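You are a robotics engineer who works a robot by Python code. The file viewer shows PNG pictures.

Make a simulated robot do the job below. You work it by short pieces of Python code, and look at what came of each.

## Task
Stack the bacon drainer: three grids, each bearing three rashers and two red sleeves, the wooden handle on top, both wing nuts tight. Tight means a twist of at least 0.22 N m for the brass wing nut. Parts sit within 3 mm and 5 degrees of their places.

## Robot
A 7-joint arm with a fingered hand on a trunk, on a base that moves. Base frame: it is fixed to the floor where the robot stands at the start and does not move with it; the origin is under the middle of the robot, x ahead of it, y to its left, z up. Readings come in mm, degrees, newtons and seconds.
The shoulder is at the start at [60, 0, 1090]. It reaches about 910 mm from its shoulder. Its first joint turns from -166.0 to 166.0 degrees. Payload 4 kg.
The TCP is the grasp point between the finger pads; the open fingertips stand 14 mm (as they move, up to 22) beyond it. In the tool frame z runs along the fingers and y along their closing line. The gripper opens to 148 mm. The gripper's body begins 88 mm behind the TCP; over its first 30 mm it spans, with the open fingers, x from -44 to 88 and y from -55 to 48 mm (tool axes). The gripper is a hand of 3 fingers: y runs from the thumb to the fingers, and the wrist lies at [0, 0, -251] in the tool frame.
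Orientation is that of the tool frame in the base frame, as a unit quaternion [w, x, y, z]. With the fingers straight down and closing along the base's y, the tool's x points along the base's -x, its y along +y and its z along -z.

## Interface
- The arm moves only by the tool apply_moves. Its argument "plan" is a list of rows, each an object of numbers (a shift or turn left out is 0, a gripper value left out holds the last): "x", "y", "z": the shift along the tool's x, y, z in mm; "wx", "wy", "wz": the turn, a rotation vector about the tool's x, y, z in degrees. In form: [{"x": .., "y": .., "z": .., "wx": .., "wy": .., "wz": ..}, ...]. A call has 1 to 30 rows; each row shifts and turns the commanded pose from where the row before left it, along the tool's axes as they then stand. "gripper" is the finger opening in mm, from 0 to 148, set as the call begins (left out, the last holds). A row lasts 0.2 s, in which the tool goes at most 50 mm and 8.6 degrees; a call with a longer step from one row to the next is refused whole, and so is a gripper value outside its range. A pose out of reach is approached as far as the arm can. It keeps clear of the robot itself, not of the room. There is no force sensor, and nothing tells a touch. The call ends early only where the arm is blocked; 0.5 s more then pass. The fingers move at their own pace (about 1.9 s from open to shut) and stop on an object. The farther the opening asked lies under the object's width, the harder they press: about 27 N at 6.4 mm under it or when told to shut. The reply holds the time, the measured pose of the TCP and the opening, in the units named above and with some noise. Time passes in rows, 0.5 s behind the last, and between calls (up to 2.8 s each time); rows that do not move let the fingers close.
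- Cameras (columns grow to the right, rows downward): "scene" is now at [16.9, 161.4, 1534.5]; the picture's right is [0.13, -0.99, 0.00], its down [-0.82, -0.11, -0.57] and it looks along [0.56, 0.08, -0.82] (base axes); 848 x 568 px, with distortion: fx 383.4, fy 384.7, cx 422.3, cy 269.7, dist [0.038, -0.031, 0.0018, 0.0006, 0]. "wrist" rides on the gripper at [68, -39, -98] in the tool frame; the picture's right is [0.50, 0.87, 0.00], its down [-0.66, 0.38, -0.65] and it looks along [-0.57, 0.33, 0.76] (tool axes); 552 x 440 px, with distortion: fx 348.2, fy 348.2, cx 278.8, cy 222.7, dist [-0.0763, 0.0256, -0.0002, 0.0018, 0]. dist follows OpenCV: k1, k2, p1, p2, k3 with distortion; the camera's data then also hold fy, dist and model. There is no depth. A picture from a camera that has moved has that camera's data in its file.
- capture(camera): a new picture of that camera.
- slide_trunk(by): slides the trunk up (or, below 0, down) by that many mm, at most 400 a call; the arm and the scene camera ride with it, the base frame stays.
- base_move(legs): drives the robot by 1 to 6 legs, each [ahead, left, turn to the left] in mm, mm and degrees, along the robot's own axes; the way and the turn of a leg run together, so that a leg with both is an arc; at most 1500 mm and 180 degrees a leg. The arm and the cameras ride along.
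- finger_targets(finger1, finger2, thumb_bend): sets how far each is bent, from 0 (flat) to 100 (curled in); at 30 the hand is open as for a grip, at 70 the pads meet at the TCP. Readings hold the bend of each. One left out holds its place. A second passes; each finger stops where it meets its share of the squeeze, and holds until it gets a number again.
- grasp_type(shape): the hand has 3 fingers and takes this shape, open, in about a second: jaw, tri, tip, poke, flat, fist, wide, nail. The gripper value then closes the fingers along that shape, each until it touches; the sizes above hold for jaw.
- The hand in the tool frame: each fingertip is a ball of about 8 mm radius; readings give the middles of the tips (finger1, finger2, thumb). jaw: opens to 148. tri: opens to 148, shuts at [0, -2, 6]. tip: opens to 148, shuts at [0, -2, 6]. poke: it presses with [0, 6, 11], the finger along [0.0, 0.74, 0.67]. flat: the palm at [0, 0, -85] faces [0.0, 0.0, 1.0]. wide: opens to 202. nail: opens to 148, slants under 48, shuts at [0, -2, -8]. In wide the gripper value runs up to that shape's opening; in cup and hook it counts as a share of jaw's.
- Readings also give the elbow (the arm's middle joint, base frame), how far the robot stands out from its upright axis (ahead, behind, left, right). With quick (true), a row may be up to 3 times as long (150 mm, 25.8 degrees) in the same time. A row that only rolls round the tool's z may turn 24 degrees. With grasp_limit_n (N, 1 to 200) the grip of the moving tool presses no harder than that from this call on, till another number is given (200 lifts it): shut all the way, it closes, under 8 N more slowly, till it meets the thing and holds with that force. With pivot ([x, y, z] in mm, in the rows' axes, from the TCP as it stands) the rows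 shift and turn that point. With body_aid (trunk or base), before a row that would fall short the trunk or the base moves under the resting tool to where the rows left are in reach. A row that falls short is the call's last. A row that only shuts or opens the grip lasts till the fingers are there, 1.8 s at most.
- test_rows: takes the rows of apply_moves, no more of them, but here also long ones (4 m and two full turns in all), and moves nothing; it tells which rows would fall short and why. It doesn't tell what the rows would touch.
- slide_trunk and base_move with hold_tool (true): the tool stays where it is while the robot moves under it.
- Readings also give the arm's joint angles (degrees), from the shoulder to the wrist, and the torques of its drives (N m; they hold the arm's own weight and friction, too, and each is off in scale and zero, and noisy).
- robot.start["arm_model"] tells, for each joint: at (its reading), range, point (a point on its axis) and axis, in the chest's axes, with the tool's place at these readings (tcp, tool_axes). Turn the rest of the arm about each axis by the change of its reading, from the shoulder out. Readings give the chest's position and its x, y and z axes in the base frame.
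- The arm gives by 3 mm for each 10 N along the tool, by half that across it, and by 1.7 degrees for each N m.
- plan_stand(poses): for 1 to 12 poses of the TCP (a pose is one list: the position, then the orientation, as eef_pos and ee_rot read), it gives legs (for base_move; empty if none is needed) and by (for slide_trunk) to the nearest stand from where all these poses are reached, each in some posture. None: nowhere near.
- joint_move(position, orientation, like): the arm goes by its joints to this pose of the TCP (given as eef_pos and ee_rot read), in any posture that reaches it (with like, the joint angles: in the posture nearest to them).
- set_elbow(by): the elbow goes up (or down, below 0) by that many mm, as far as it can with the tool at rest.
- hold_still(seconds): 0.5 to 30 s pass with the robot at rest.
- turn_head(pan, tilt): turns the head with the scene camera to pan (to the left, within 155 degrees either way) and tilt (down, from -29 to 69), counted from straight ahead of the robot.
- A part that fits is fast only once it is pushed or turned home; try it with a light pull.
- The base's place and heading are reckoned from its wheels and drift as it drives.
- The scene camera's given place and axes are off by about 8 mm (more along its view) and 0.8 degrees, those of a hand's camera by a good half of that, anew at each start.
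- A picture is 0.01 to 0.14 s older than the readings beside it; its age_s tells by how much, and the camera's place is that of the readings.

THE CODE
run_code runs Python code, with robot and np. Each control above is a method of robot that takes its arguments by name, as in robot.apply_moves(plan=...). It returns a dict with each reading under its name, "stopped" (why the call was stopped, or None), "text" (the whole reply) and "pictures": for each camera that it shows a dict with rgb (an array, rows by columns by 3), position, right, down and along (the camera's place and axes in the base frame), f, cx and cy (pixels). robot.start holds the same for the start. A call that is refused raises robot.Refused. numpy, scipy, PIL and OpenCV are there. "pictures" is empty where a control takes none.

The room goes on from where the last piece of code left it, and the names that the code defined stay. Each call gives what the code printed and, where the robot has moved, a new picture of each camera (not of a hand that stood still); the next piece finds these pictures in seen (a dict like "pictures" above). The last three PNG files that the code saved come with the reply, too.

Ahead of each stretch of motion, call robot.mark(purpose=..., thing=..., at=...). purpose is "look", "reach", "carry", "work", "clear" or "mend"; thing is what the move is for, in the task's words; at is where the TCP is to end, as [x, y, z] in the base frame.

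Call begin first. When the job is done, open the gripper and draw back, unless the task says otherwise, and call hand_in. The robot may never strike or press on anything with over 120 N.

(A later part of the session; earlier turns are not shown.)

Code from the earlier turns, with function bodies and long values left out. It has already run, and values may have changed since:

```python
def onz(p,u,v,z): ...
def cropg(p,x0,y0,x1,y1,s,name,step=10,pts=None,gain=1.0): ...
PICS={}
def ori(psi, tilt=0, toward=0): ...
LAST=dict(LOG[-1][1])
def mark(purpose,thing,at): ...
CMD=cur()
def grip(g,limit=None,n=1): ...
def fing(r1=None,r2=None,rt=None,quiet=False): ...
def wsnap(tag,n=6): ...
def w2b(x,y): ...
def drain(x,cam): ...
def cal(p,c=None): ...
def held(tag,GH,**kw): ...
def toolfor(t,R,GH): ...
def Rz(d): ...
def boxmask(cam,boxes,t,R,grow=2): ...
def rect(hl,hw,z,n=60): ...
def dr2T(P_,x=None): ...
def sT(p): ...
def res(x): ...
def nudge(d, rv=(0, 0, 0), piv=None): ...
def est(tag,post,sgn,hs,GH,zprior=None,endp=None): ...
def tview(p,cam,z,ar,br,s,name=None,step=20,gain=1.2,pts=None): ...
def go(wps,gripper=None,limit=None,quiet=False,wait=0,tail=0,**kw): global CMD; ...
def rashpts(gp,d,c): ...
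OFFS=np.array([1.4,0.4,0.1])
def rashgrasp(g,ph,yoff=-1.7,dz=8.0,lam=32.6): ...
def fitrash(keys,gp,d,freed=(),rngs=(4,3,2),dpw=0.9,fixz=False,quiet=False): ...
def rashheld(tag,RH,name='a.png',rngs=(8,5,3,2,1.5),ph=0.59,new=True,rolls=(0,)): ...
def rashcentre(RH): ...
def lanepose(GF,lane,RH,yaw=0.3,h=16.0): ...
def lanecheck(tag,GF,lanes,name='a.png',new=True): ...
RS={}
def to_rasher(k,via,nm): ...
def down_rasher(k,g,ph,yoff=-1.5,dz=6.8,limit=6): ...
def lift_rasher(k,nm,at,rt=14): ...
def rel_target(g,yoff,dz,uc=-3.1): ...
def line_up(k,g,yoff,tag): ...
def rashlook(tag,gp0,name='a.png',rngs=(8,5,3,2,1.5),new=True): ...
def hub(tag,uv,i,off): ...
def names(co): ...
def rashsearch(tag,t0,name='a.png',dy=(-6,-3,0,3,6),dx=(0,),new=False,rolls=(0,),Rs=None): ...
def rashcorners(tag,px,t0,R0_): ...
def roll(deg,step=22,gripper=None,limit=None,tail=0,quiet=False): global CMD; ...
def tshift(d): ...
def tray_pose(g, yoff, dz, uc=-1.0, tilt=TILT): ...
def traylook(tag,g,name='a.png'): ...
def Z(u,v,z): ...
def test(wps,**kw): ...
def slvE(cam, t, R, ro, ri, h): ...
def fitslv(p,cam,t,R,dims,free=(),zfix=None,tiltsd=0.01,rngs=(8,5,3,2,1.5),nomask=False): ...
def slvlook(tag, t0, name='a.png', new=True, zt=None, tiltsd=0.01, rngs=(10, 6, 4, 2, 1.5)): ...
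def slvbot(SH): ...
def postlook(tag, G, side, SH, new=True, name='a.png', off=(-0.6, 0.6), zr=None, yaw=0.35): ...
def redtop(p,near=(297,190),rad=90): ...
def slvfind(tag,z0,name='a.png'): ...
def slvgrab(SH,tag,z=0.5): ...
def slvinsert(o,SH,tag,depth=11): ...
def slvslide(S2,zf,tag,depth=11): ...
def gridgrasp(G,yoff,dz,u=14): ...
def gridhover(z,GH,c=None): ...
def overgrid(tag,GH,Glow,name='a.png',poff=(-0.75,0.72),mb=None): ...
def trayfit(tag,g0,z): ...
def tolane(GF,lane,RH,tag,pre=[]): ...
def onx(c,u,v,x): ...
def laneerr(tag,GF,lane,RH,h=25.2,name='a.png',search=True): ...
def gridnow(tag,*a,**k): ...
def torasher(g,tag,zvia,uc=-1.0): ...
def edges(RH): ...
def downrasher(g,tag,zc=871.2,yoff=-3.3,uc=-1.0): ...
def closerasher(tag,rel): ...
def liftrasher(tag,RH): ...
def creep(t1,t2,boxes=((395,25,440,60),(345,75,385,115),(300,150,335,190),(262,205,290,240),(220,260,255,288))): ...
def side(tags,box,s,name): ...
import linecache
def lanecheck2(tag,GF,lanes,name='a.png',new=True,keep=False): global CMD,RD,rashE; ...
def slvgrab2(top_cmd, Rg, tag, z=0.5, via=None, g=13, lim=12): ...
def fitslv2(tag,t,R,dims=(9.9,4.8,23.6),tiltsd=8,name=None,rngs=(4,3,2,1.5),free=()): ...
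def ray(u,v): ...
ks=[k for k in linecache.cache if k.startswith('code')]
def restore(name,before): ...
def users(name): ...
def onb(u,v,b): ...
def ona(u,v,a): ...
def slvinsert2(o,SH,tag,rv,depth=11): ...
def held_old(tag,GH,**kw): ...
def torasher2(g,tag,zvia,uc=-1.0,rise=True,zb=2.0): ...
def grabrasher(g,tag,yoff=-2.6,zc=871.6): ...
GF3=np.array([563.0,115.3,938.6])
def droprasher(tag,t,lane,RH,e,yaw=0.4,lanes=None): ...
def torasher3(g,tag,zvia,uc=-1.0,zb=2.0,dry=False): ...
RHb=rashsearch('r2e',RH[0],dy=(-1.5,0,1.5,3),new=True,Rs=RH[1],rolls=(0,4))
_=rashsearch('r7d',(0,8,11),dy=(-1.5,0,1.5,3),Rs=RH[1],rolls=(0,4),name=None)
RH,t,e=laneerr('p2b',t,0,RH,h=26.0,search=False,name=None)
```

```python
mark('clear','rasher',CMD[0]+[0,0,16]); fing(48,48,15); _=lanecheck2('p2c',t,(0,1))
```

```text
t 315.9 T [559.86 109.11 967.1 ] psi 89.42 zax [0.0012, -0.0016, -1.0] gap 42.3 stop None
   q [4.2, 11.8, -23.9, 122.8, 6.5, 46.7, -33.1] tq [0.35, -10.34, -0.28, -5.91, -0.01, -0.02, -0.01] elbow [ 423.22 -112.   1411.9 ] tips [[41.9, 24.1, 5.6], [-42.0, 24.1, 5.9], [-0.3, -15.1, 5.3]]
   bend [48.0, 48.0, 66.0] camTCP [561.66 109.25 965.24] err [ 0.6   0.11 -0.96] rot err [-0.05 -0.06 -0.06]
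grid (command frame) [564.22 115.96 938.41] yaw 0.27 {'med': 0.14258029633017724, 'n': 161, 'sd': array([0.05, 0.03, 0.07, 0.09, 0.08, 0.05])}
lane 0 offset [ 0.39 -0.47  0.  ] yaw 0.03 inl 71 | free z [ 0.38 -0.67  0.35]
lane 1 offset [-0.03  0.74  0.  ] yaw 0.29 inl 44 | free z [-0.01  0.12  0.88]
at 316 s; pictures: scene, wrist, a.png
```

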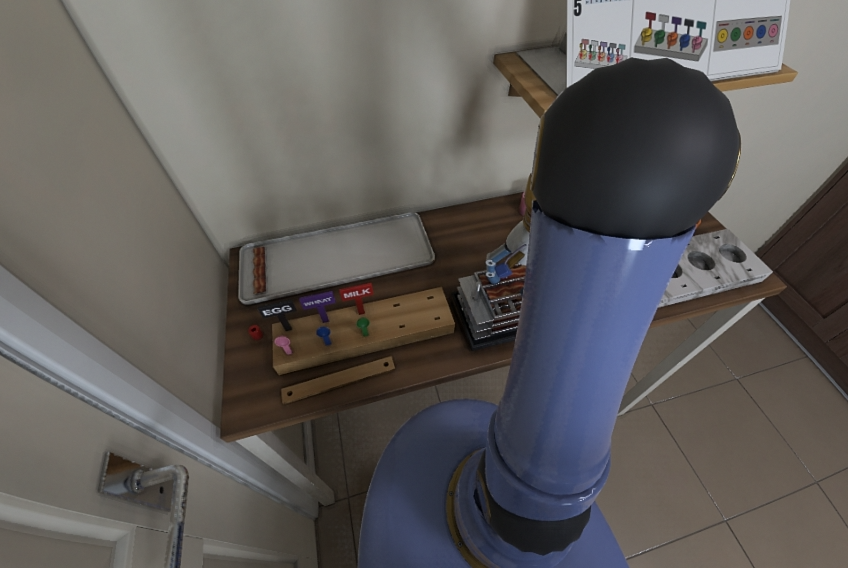

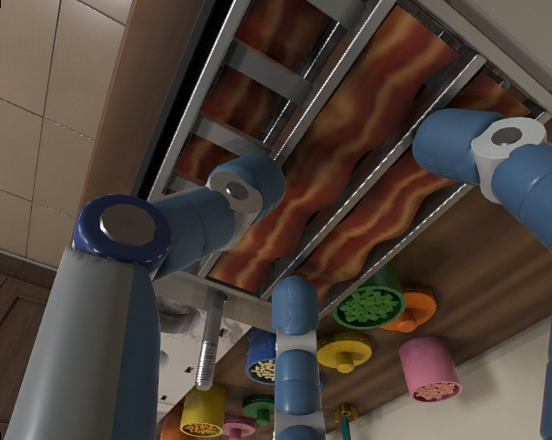

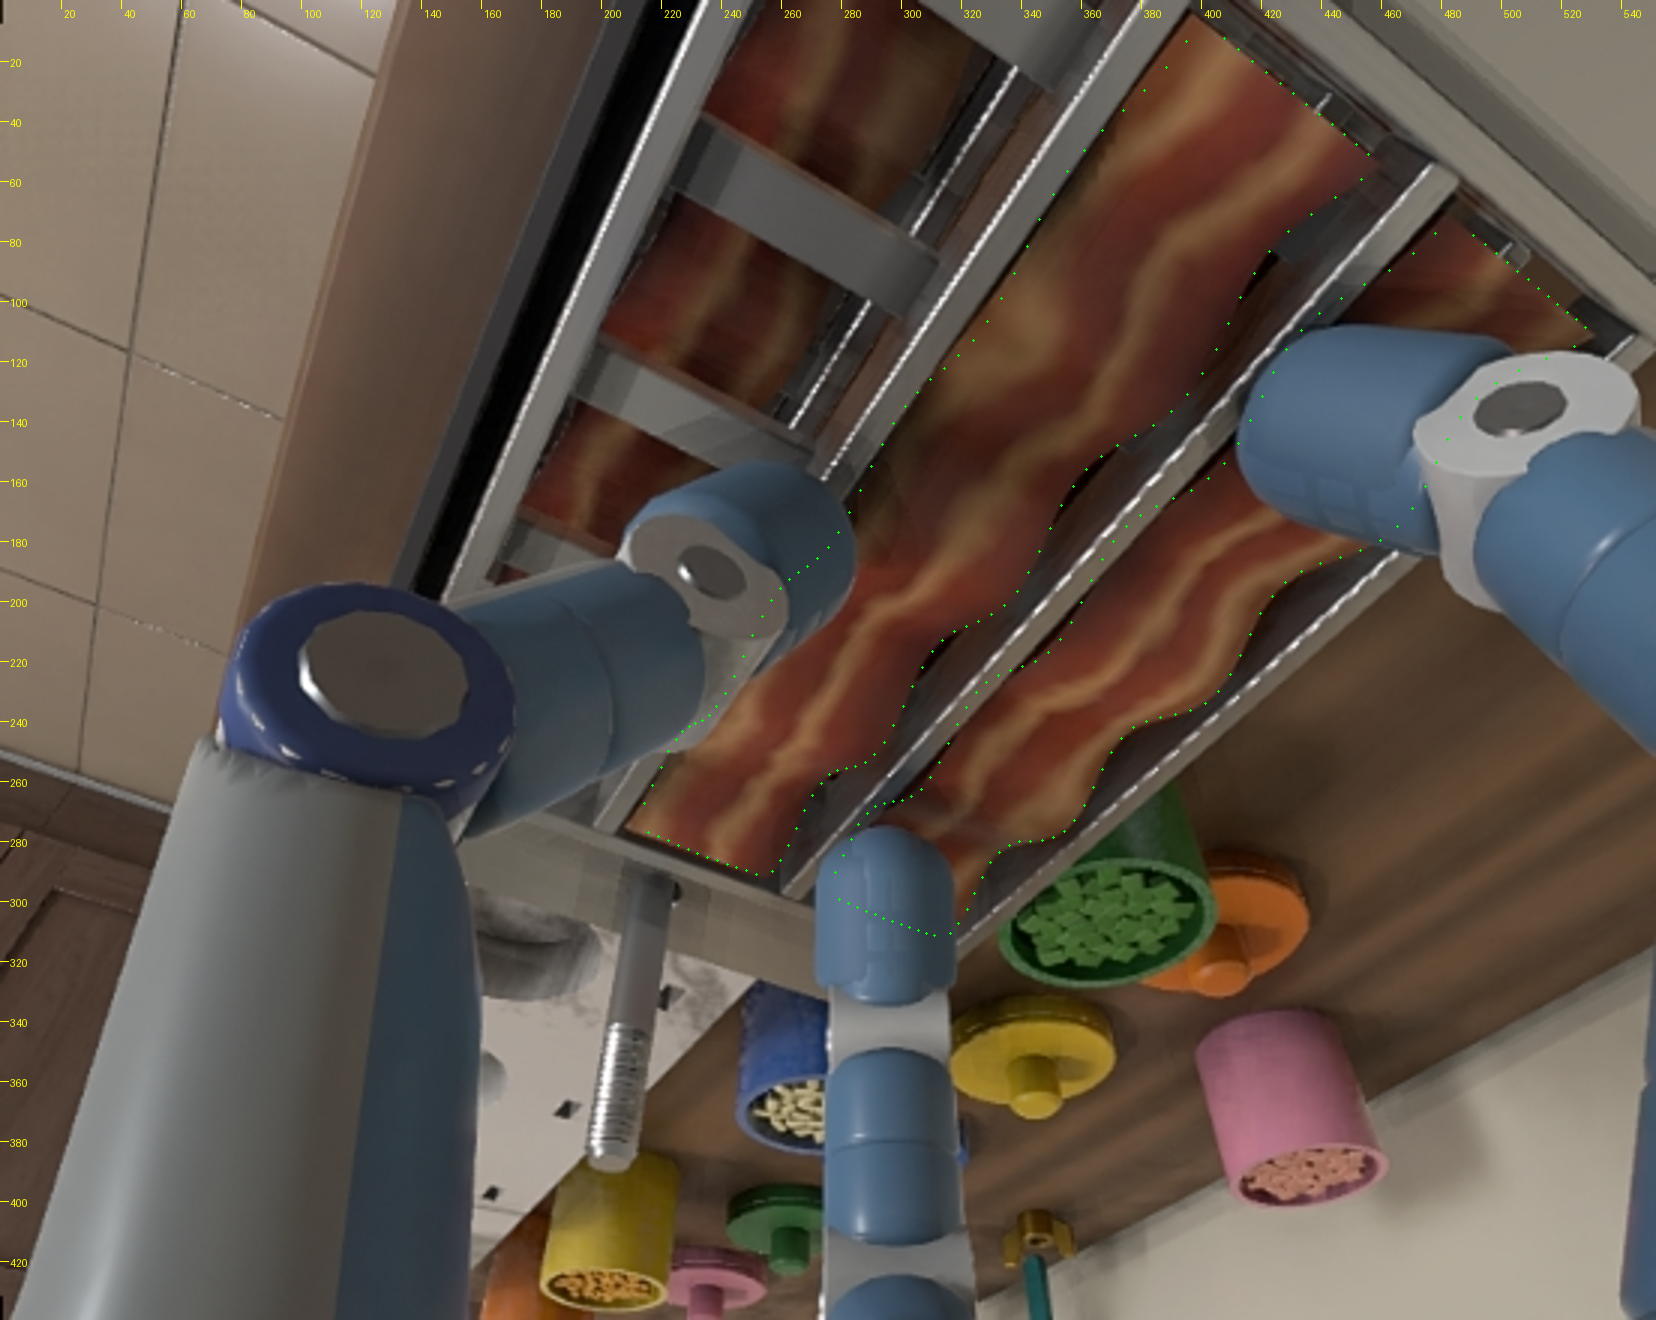

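```python
g1_,n_=trayfit('r2b',RS[1][0],872.0); print(g1_,n_)
g=torasher3(np.array([g1_[0],g1_[1],870.8,-0.8]),'r1a',992,zb=1.5)
p=PICS['r1a']; cropg(p,300,20,552,330,4,'b.png',gain=1.5)
```

```text
[ 56.7  353.35 872.    -0.68] 38
t 321.2 T [ 54.46 355.35 893.6 ] psi -0.80 zax [-0.0709, -0.0026, -0.9975] gap 37.3 stop None
   q [-29.8, 70.9, 2.8, 29.2, 1.0, 77.9, -60.6] tq [0.43, -24.26, 0.83, -7.38, 0.1, -0.04, -0.04] elbow [ 237.5    78.37 1164.7 ] tips [[28.5, 16.9, 6.5], [-27.8, 17.5, 6.3], [-0.1, -27.4, 5.8]]
   bend [56.0, 56.0, 60.0] camTCP [ 53.   354.2  892.71] err [-0.2   2.27 -2.26] rot err [-0.13  0.09  0.02]
rasher [ 55.89 352.72 872.55  -0.94] inl 55 | in tool [-0.38 -2.87 22.38] | meas-cmd [-1.6   1.87 -2.36] [-0.13  0.09  0.02]
at 321 s; pictures: scene, wrist, a.png, b.png
```

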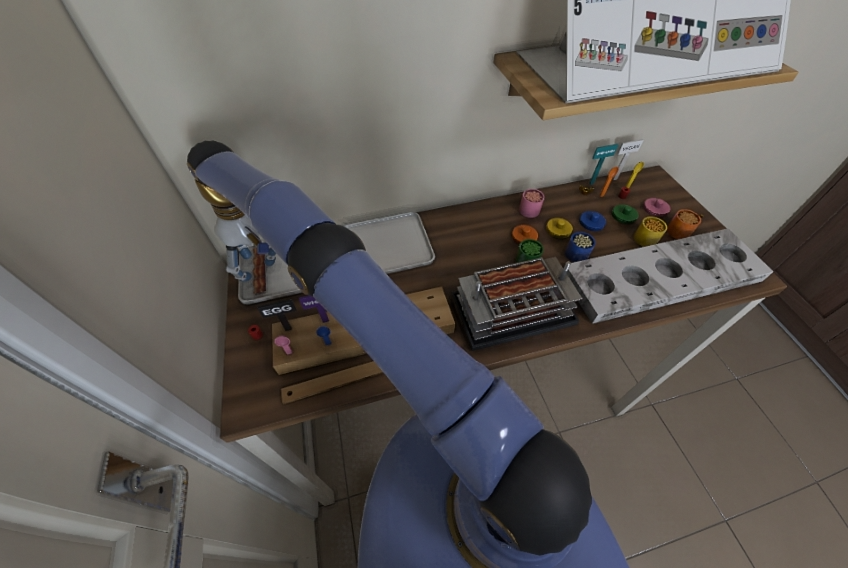

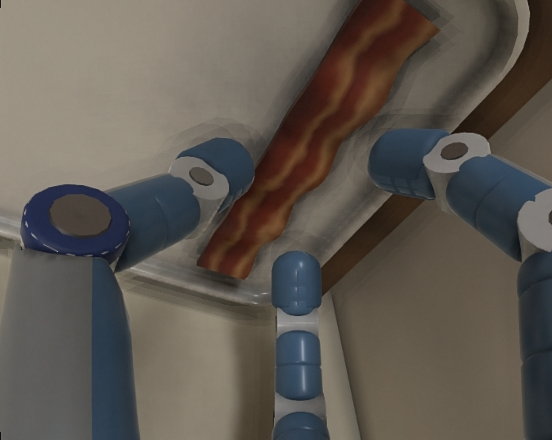

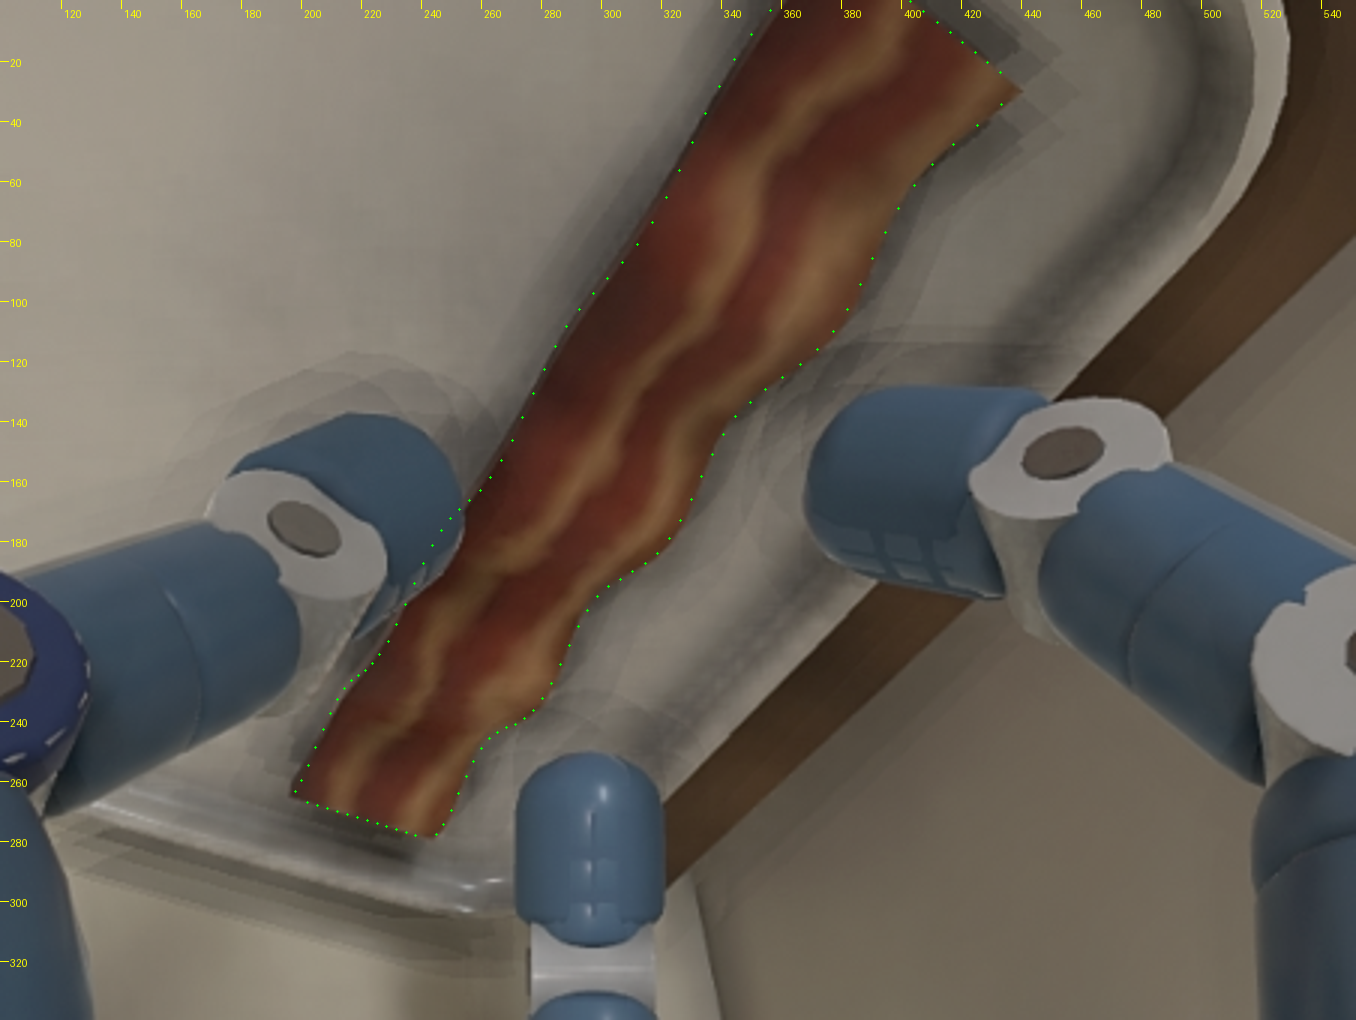

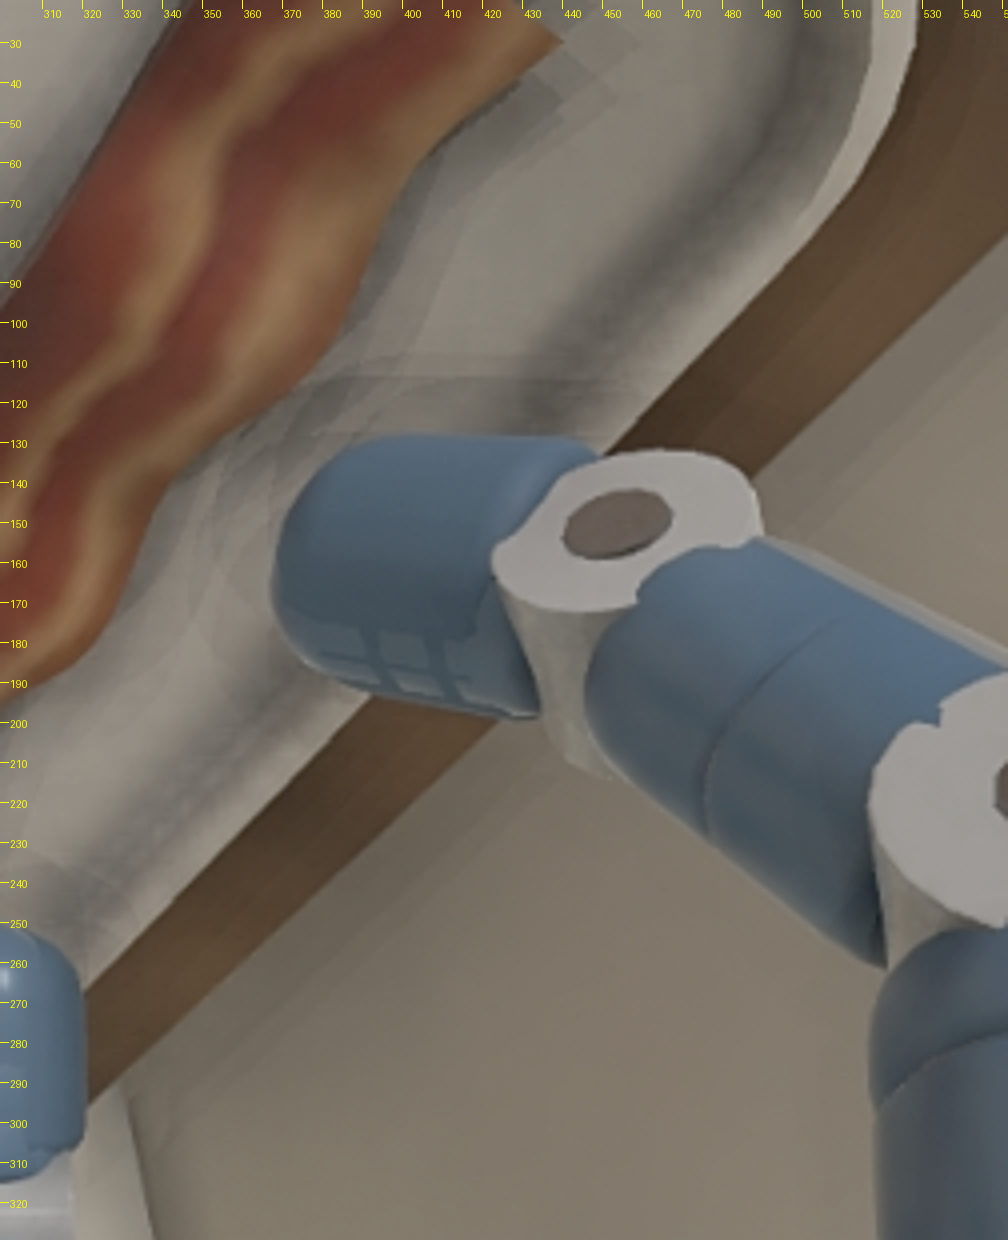

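```python
cam=cal(PICS['r1a']); rim=[onz(cam,480,98,873.5),onz(cam,360,226,873.5),onz(cam,455,88,864.5),onz(cam,350,205,864.5)]; print(rim)
if max(r_[0] for r_ in rim)<26: RHn,rel=grabrasher(g,'r1',yoff=-2.8,zc=872.0)
```

```text
[array([ 17.04, 295.01, 873.5 ]), array([ 15.09, 360.43, 873.5 ]), array([ 20.9 , 297.55, 864.5 ]), array([ 20.08, 358.19, 864.5 ])]
move [ -0.81  -0.64 -13.03]
t 322.5 T [ 51.49 352.25 881.9 ] psi -0.68 zax [-0.0714, -0.0065, -0.9974] gap 36.8 stop None
   q [-30.0, 71.5, 2.8, 30.3, 1.0, 76.3, -60.4] tq [0.3, -23.75, 0.98, -6.93, 0.15, -0.1, -0.04] elbow [ 237.13   74.53 1163.1 ] tips [[28.5, 16.9, 6.5], [-27.8, 17.5, 6.3], [0.9, -26.1, 5.4]]
   rows 5 camTCP [ 50.84 354.07 880.96] err [-1.54  2.78 -0.99] rot err [-0.19  0.12 -0.2 ]
rasher [ 56.94 353.54 872.31  -1.01] inl 59 | in tool [-1.8  -3.86  9.49] | meas-cmd [-2.94  2.38 -1.09] [-0.19  0.12 -0.2 ]
t 323.8 T [ 52.  354.4 883. ] psi -0.68 zax [-0.0692, -0.0048, -0.9976] gap 30.8 stop None
   q [-30.0, 71.4, 2.8, 30.3, 0.9, 76.4, -60.4] tq [-0.66, -21.17, 1.37, -5.9, 0.44, -0.18, 0.01] elbow [ 236.53   78.23 1161.4 ] tips [[29.6, 19.0, 5.3], [-27.7, 17.8, 5.6], [0.1, -17.7, 9.6]]
   bend [56.0, 56.0, 68.0] camTCP [ 52.81 353.42 882.66] err [0.43 2.13 0.71] rot err [-0.03  0.13 -0.17]
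rasher in tool [-1.74  2.25 11.59] axis [-1.0, 0.003, 0.006] roll 4.0 inl 51 {'med': 0.17564763196981703, 'n': 71, 'sd': array([0.04, 0.13, 0.31, 0.54, 0.29, 0.15])}
   finger-side edge [28.04 14.14 12.23] [-27.96  14.3   12.59] thumb-side [-0.04 -9.72 10.75]
at 324 s; pictures: scene, wrist, a.png
```

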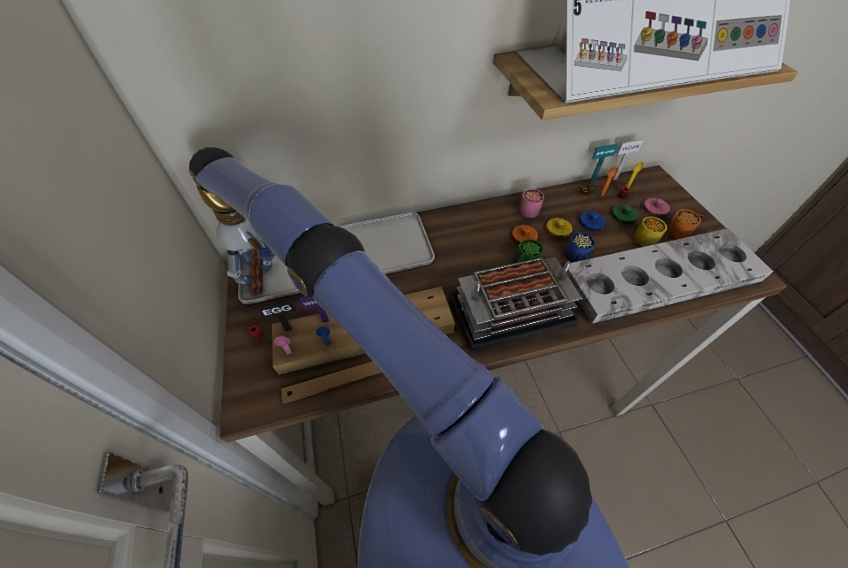

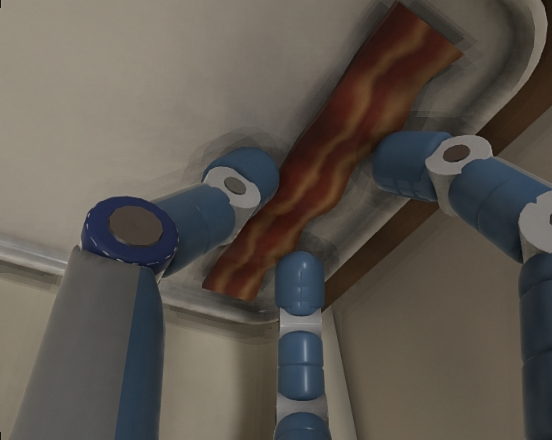

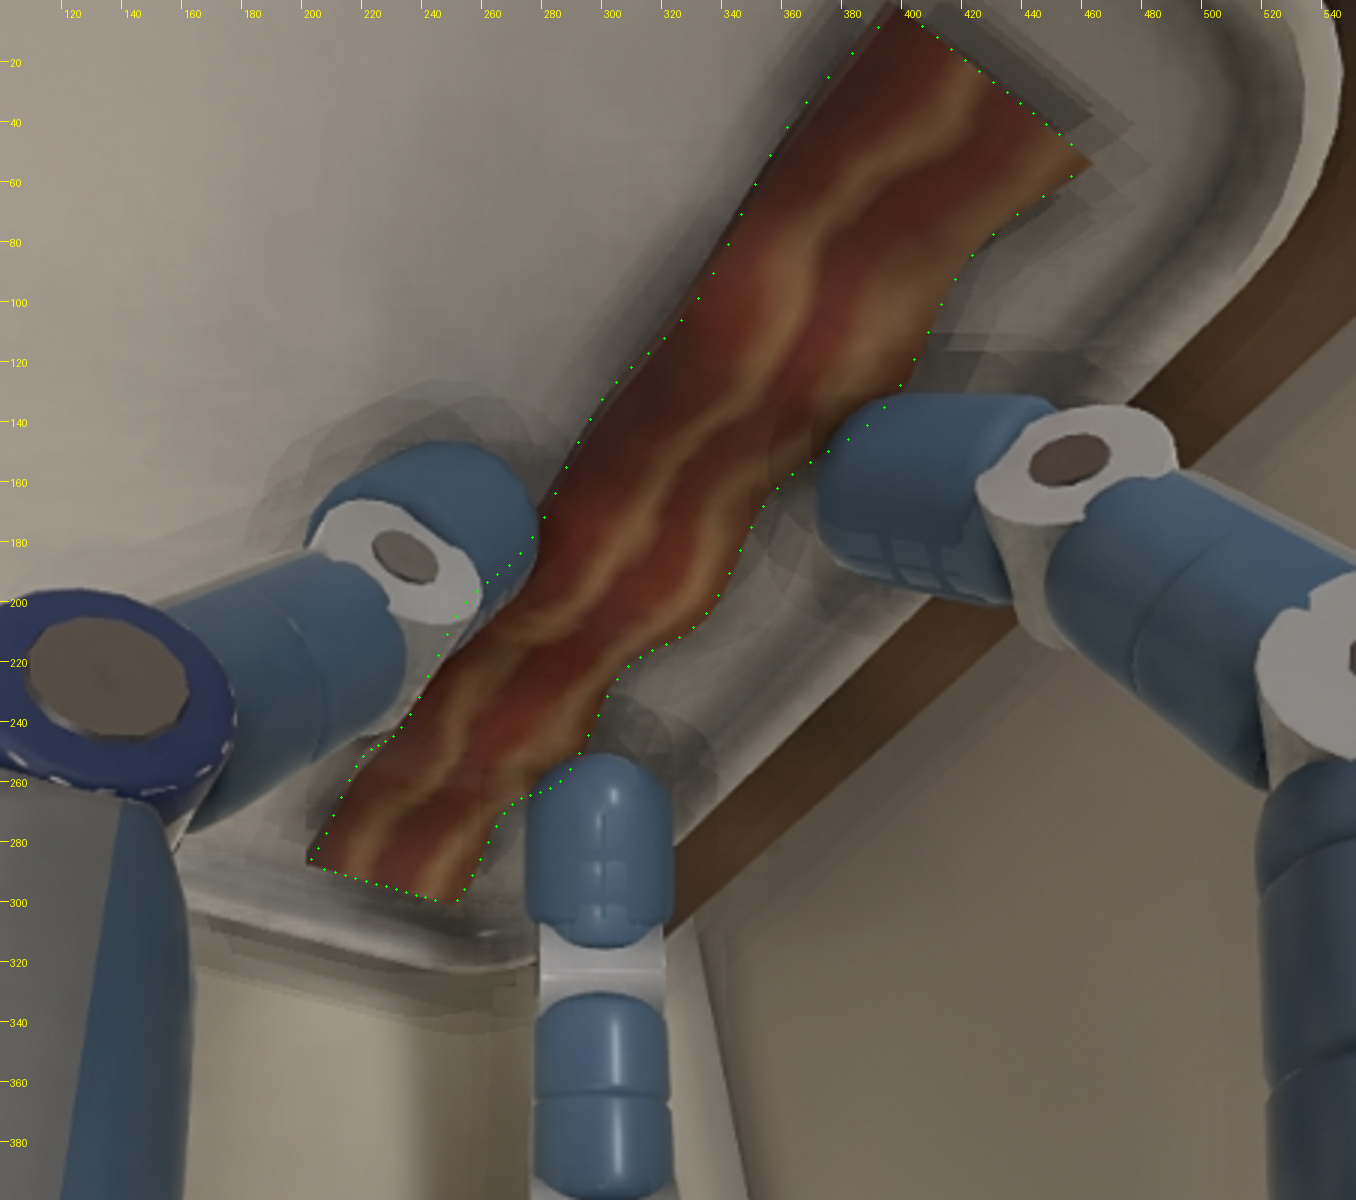

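```python
mark('carry','rasher',(561,78,966))
RH,ze=liftrasher('r1d',RHn)
rolled=RH[0][1]>4.5
if ze<14.0:
    RH,t,e=tolane(GF3+([0.5,-0.6,-1.0] if rolled else [0,0,0]),-1,RH,'p1',pre=[(np.array([340,340,935.]),ori(10,2,-90),42),(np.array([480,300,978.]),ori(40),38)])
    print(e); edges(RH)
```

```text
t 325.3 T [ 74.57 352.19 905.2 ] psi -0.68 zax [-0.0707, -0.0006, -0.9975] gap 28.5 stop None
   q [-28.1, 65.3, 3.0, 38.6, 0.9, 74.3, -62.0] tq [0.24, -23.22, 0.92, -7.58, 0.07, 0.01, -0.04] elbow [ 250.72   72.6  1195.6 ] tips [[28.8, 23.1, 6.9], [-28.6, 24.4, 7.5], [0.1, -8.8, 5.8]]
   rows 7 camTCP [ 74.44 352.92 903.69] err [ 0.06  1.63 -2.26] rot err [ 0.04  0.07 -0.12]
rasher in tool [-1.78  9.66 10.41] axis [-1.0, 0.002, 0.006] roll 15.6 inl 60 {'med': 0.09352065339609483, 'n': 61, 'sd': array([0.03, 0.14, 0.27, 0.39, 0.25, 0.14])}
   finger-side edge [28.04 21.16 13.46] [-27.96  21.27  13.77] thumb-side [-0.04 -1.91  7.18]
t 330.3 T [559.69  72.95 971.8 ] psi 89.90 zax [0.0016, 0.0012, -1.0] gap 28.6 stop None
   q [5.2, 5.9, -24.7, 128.9, 3.3, 45.7, -32.6] tq [0.3, -8.52, 0.17, -6.27, -0.07, 0.03, 0.01] elbow [ 422.21 -142.39 1425.  ] tips [[29.6, 24.1, 7.2], [-28.5, 23.7, 7.0], [0.4, -9.4, 5.1]]
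   rows 24 camTCP [560.93  72.1  970.36] err [ 0.41  0.38 -3.14] rot err [ 0.11 -0.07 -0.05]
rasher in tool [-2.04  9.9  10.39] axis [-1.0, 0.0, 0.004] roll 16.9 inl 60 {'med': 0.1132333788587518, 'n': 65, 'sd': array([0.03, 0.14, 0.25, 0.28, 0.24, 0.14])}
grid (command frame) [563.42 115.2  940.59] yaw 0.28 {'med': 0.17096537880331464, 'n': 120, 'sd': array([0.04, 0.1 , 0.16, 0.15, 0.08, 0.06])}
  rasher in grid [  0.4  -34.33  33.05] yaw -0.12
[ 0.35 -0.35  7.83]
   finger-side edge [28.02 21.38 13.76] [-27.98  21.39  13.99] thumb-side [-0.02 -1.58  6.9 ]
at 330 s; pictures: scene, wrist, a.png
```

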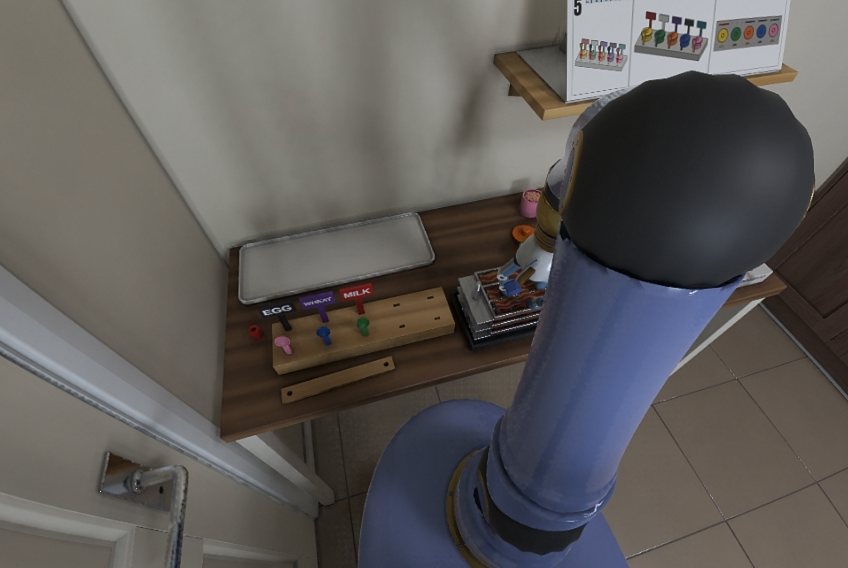

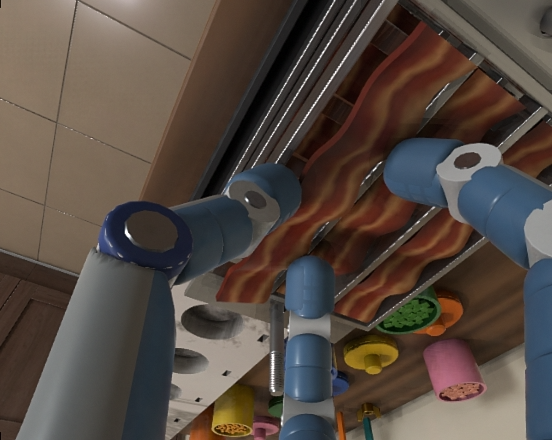

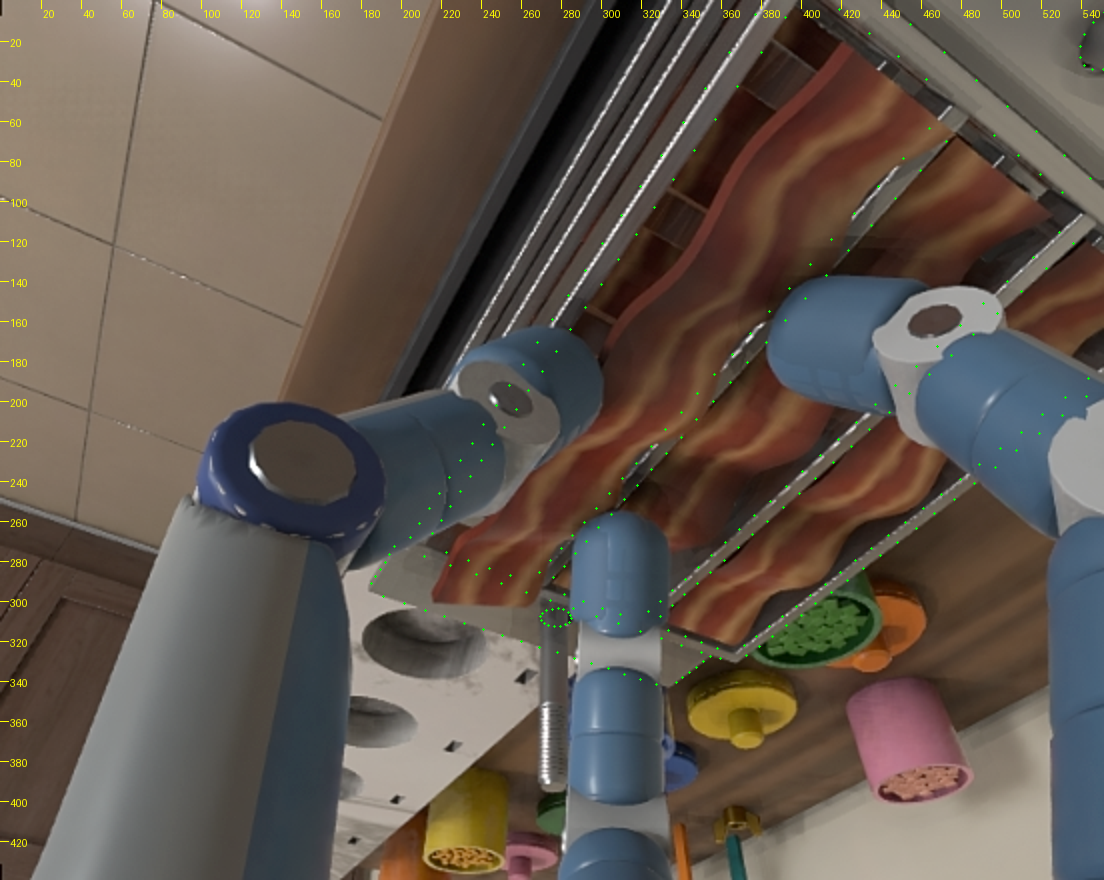

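```python
go([(*nudge([-0.3,-0.5,-6.6],rv=(0,0,0.1)),3.5)],tail=1)
wsnap('p1b'); RH,t,e=laneerr('p1b',t,-1,RH,h=26.5,search=False,name=None)
if abs(e[0])<1.5 and -1.9<e[1]<0.3 and -1.5<e[2]<2:
    mark('clear','rasher',CMD[0]+[0,0,16]); fing(47,47,12); lanecheck2('p1c',t,(-1,0))
```

```text
t 331.5 T [560.55  71.98 965.5 ] psi 89.90 zax [0.0016, 0.0012, -1.0] gap 28.6 stop None
   q [5.4, 6.5, -24.7, 129.4, 3.7, 44.6, -33.0] tq [0.61, -8.57, 0.11, -5.73, 0.05, -0.04, -0.03] elbow [ 423.32 -143.96 1422.  ] tips [[29.6, 24.1, 7.2], [-28.5, 23.7, 7.0], [0.4, -9.4, 5.1]]
   rows 5 camTCP [561.    71.69 964.93] err [ 0.78  0.47 -1.97] rot err [ 0.04 -0.26 -0.19]
grid (command frame) [563.4  115.34 940.06] yaw 0.25 {'med': 0.16397297533844649, 'n': 125, 'sd': array([0.04, 0.09, 0.12, 0.11, 0.08, 0.05])}
  rasher in grid [  0.13 -35.02  26.9 ] yaw -0.14
error [ 0.1  -0.98  0.45]
t 332.8 T [560.43  71.91 965.6 ] psi 89.90 zax [0.0016, 0.0012, -1.0] gap 41.5 stop None
   q [5.3, 6.5, -24.7, 129.4, 3.7, 44.6, -33.0] tq [0.46, -8.61, 0.17, -5.88, 0.0, -0.02, -0.03] elbow [ 423.32 -143.96 1422.  ] tips [[42.0, 24.4, 6.3], [-41.6, 24.0, 6.1], [-0.7, -14.3, 4.8]]
   bend [48.0, 48.0, 66.0] camTCP [560.97  71.61 965.04] err [ 0.75  0.4  -1.86] rot err [ 0.05 -0.26 -0.19]
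grid (command frame) [563.42 115.44 939.79] yaw 0.22 {'med': 0.16135046226231387, 'n': 175, 'sd': array([0.05, 0.06, 0.09, 0.07, 0.08, 0.05])}
lane -1 offset [0.4  0.21 0.  ] yaw -0.28 inl 65 | free z [ 0.38 -0.08  0.48]
lane 0 offset [ 0.32 -0.01  0.  ] yaw -0.06 inl 52 | free z [ 0.32 -0.2   0.25]
at 333 s; pictures: scene, wrist, a.png
```

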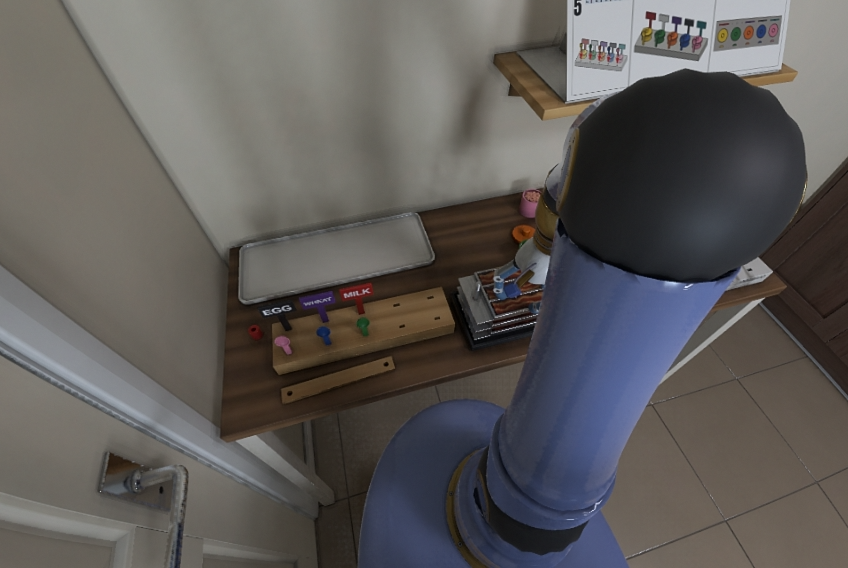

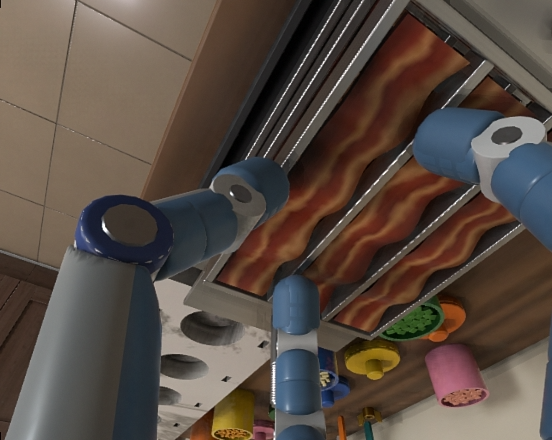

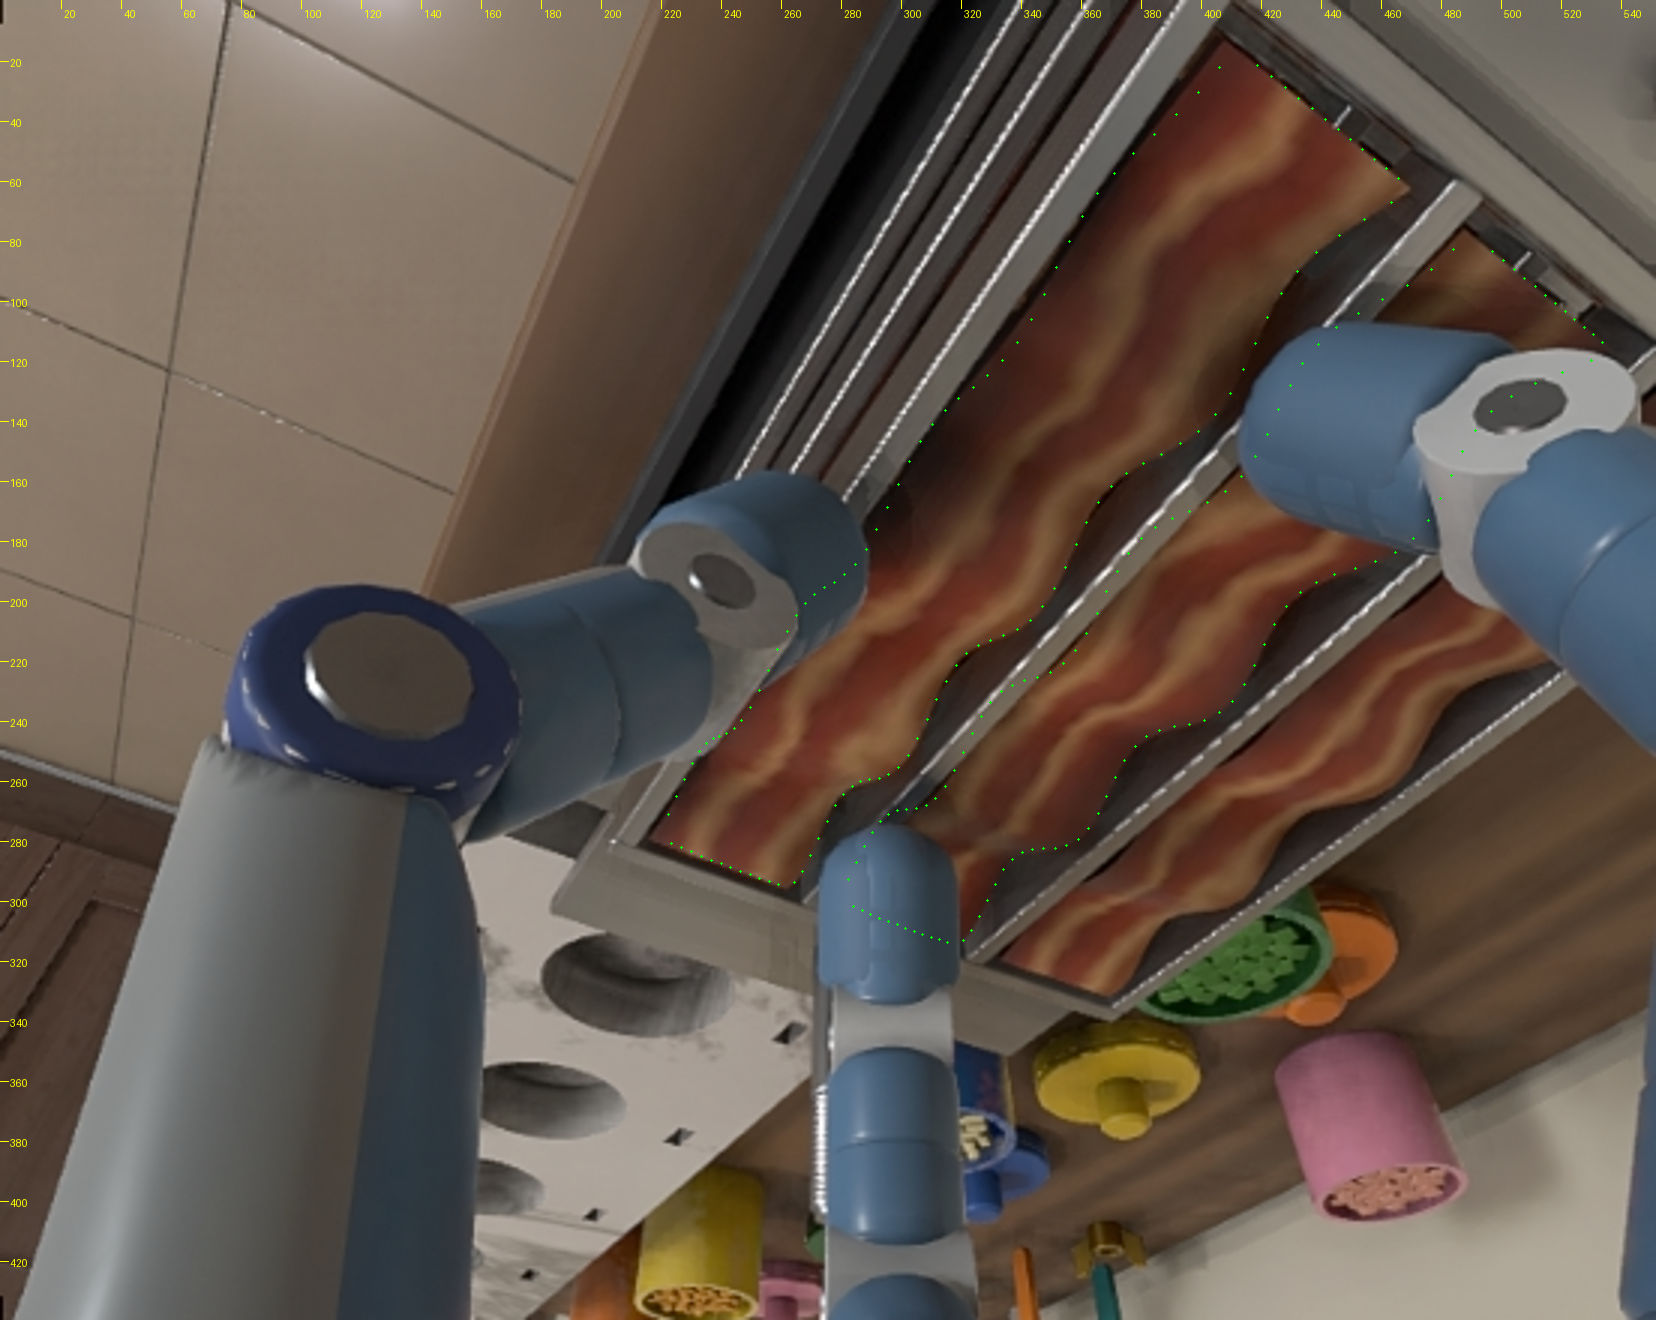

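```python
S5=np.array([50.5,191.,883.5]); Rg=ori(195,7,145); print(Rg[:,2])
c0=CMD
wps=[(c0[0]+[-2,10,18],c0[1],12),(np.array([528,200,1000.]),ori(104),36),(np.array([360,268,975.]),ori(138),44),(np.array([85,262,940.]),ori(190,6,145),46),(S5+[-1,30,42],Rg,28),(S5+[-2,5,28]-OFFS,Rg,14)]
test(wps)
mark('reach','red sleeve',S5)
go(wps,gripper=40,limit=12,tail=1)
p=wsnap('s5a'); SH=slvfind('s5a',28)
p=PICS['s5a']; print('sleeve T',p['tp'][0]+p['tp'][1]@SH[0])
```

```text
[ 0.07 -0.1  -0.99]
22 every row is in reach
t 337.5 T [ 46.88 197.95 910.8 ] psi -164.80 zax [0.0705, -0.0964, -0.9928] gap 40.2 stop None
   q [-59.0, 51.5, -31.9, 72.7, 26.1, 70.1, 130.0] tq [0.67, -20.72, -3.39, -6.35, -0.08, 0.11, -0.02] elbow [ 168.34  -43.48 1277.5 ] tips [[24.3, 14.3, 5.4], [-23.9, 14.4, 6.1], [0.0, -28.3, 6.4]]
   rows 23 camTCP [ 47.47 198.79 908.91] err [ 0.37  3.19 -2.49] rot err [ 0.07 -0.14 -0.13]
sleeve top in tool [-6.71  5.07 28.96] bottom [-4.84  2.84 52.64] {'n': 81, 'med': 0.48, 'sd': array([0.19, 0.14, 0.33, 0.01, 0.01])}
sleeve T [ 52.66 188.18 881.16]
at 338 s; pictures: scene, wrist, a.png
```

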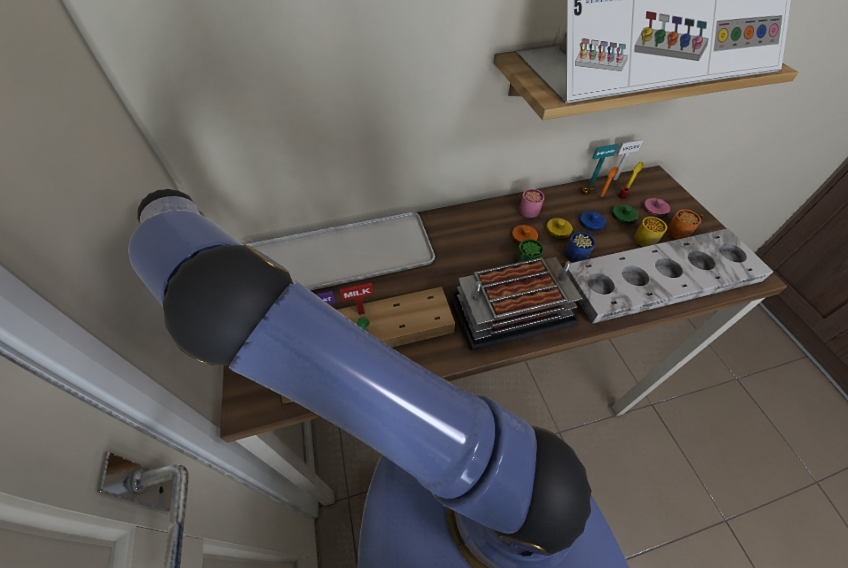

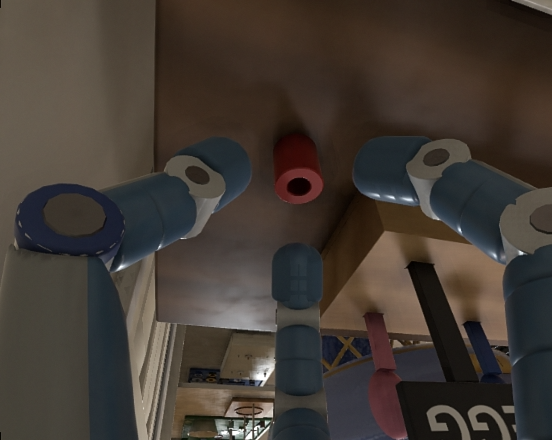

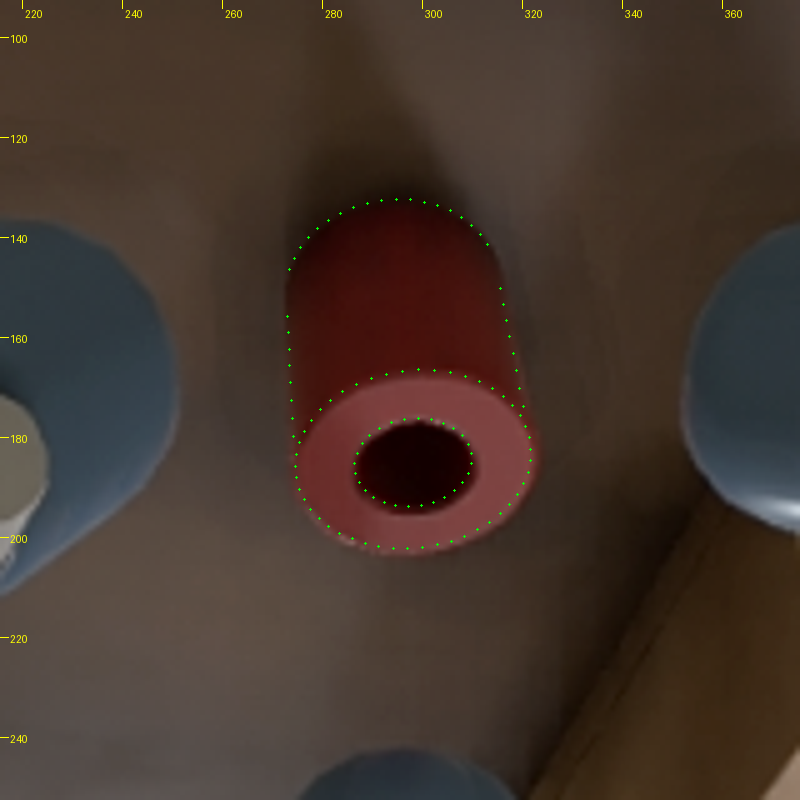

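```python
top=CMD[0]+CMD[1]@np.array([-5.4,4.3,26.8]); b=top-CMD[1]@np.array([-0.6,0.8,0.3]); print(b-CMD[0])
go([(b+[-0.5,1,14],CMD[1],10),(b,CMD[1],8)],blend=12,quiet=True)
grip(13,12)
SH=slvlook('s5b',(-0.8,0.8,0),tiltsd=3)
```

```text
[  3.97  -8.15 -25.6 ]
t 339.9 T [ 49.71 187.88 884.5 ] psi -165.03 zax [0.0702, -0.0982, -0.9927] gap 18.8 stop None
   q [-59.7, 52.1, -31.1, 76.5, 26.8, 65.9, 129.3] tq [0.47, -20.38, -3.59, -5.92, 0.01, 0.04, -0.03] elbow [ 167.96  -50.97 1271.  ] tips [[15.1, 8.3, 5.3], [-12.8, 8.4, 4.5], [0.0, -15.6, 5.2]]
   camTCP [ 49.75 188.29 883.92] err [-1.31  0.84 -1.88] rot err [ 0.11 -0.09 -0.15]
sleeve top in tool [0.05 1.   0.05] bottom [ 0.55  0.05 23.88] {'n': 78, 'med': 0.4, 'sd': array([0.15, 0.12, 0.25, 0.23, 0.21])}
at 340 s; pictures: scene, wrist, a.png
```

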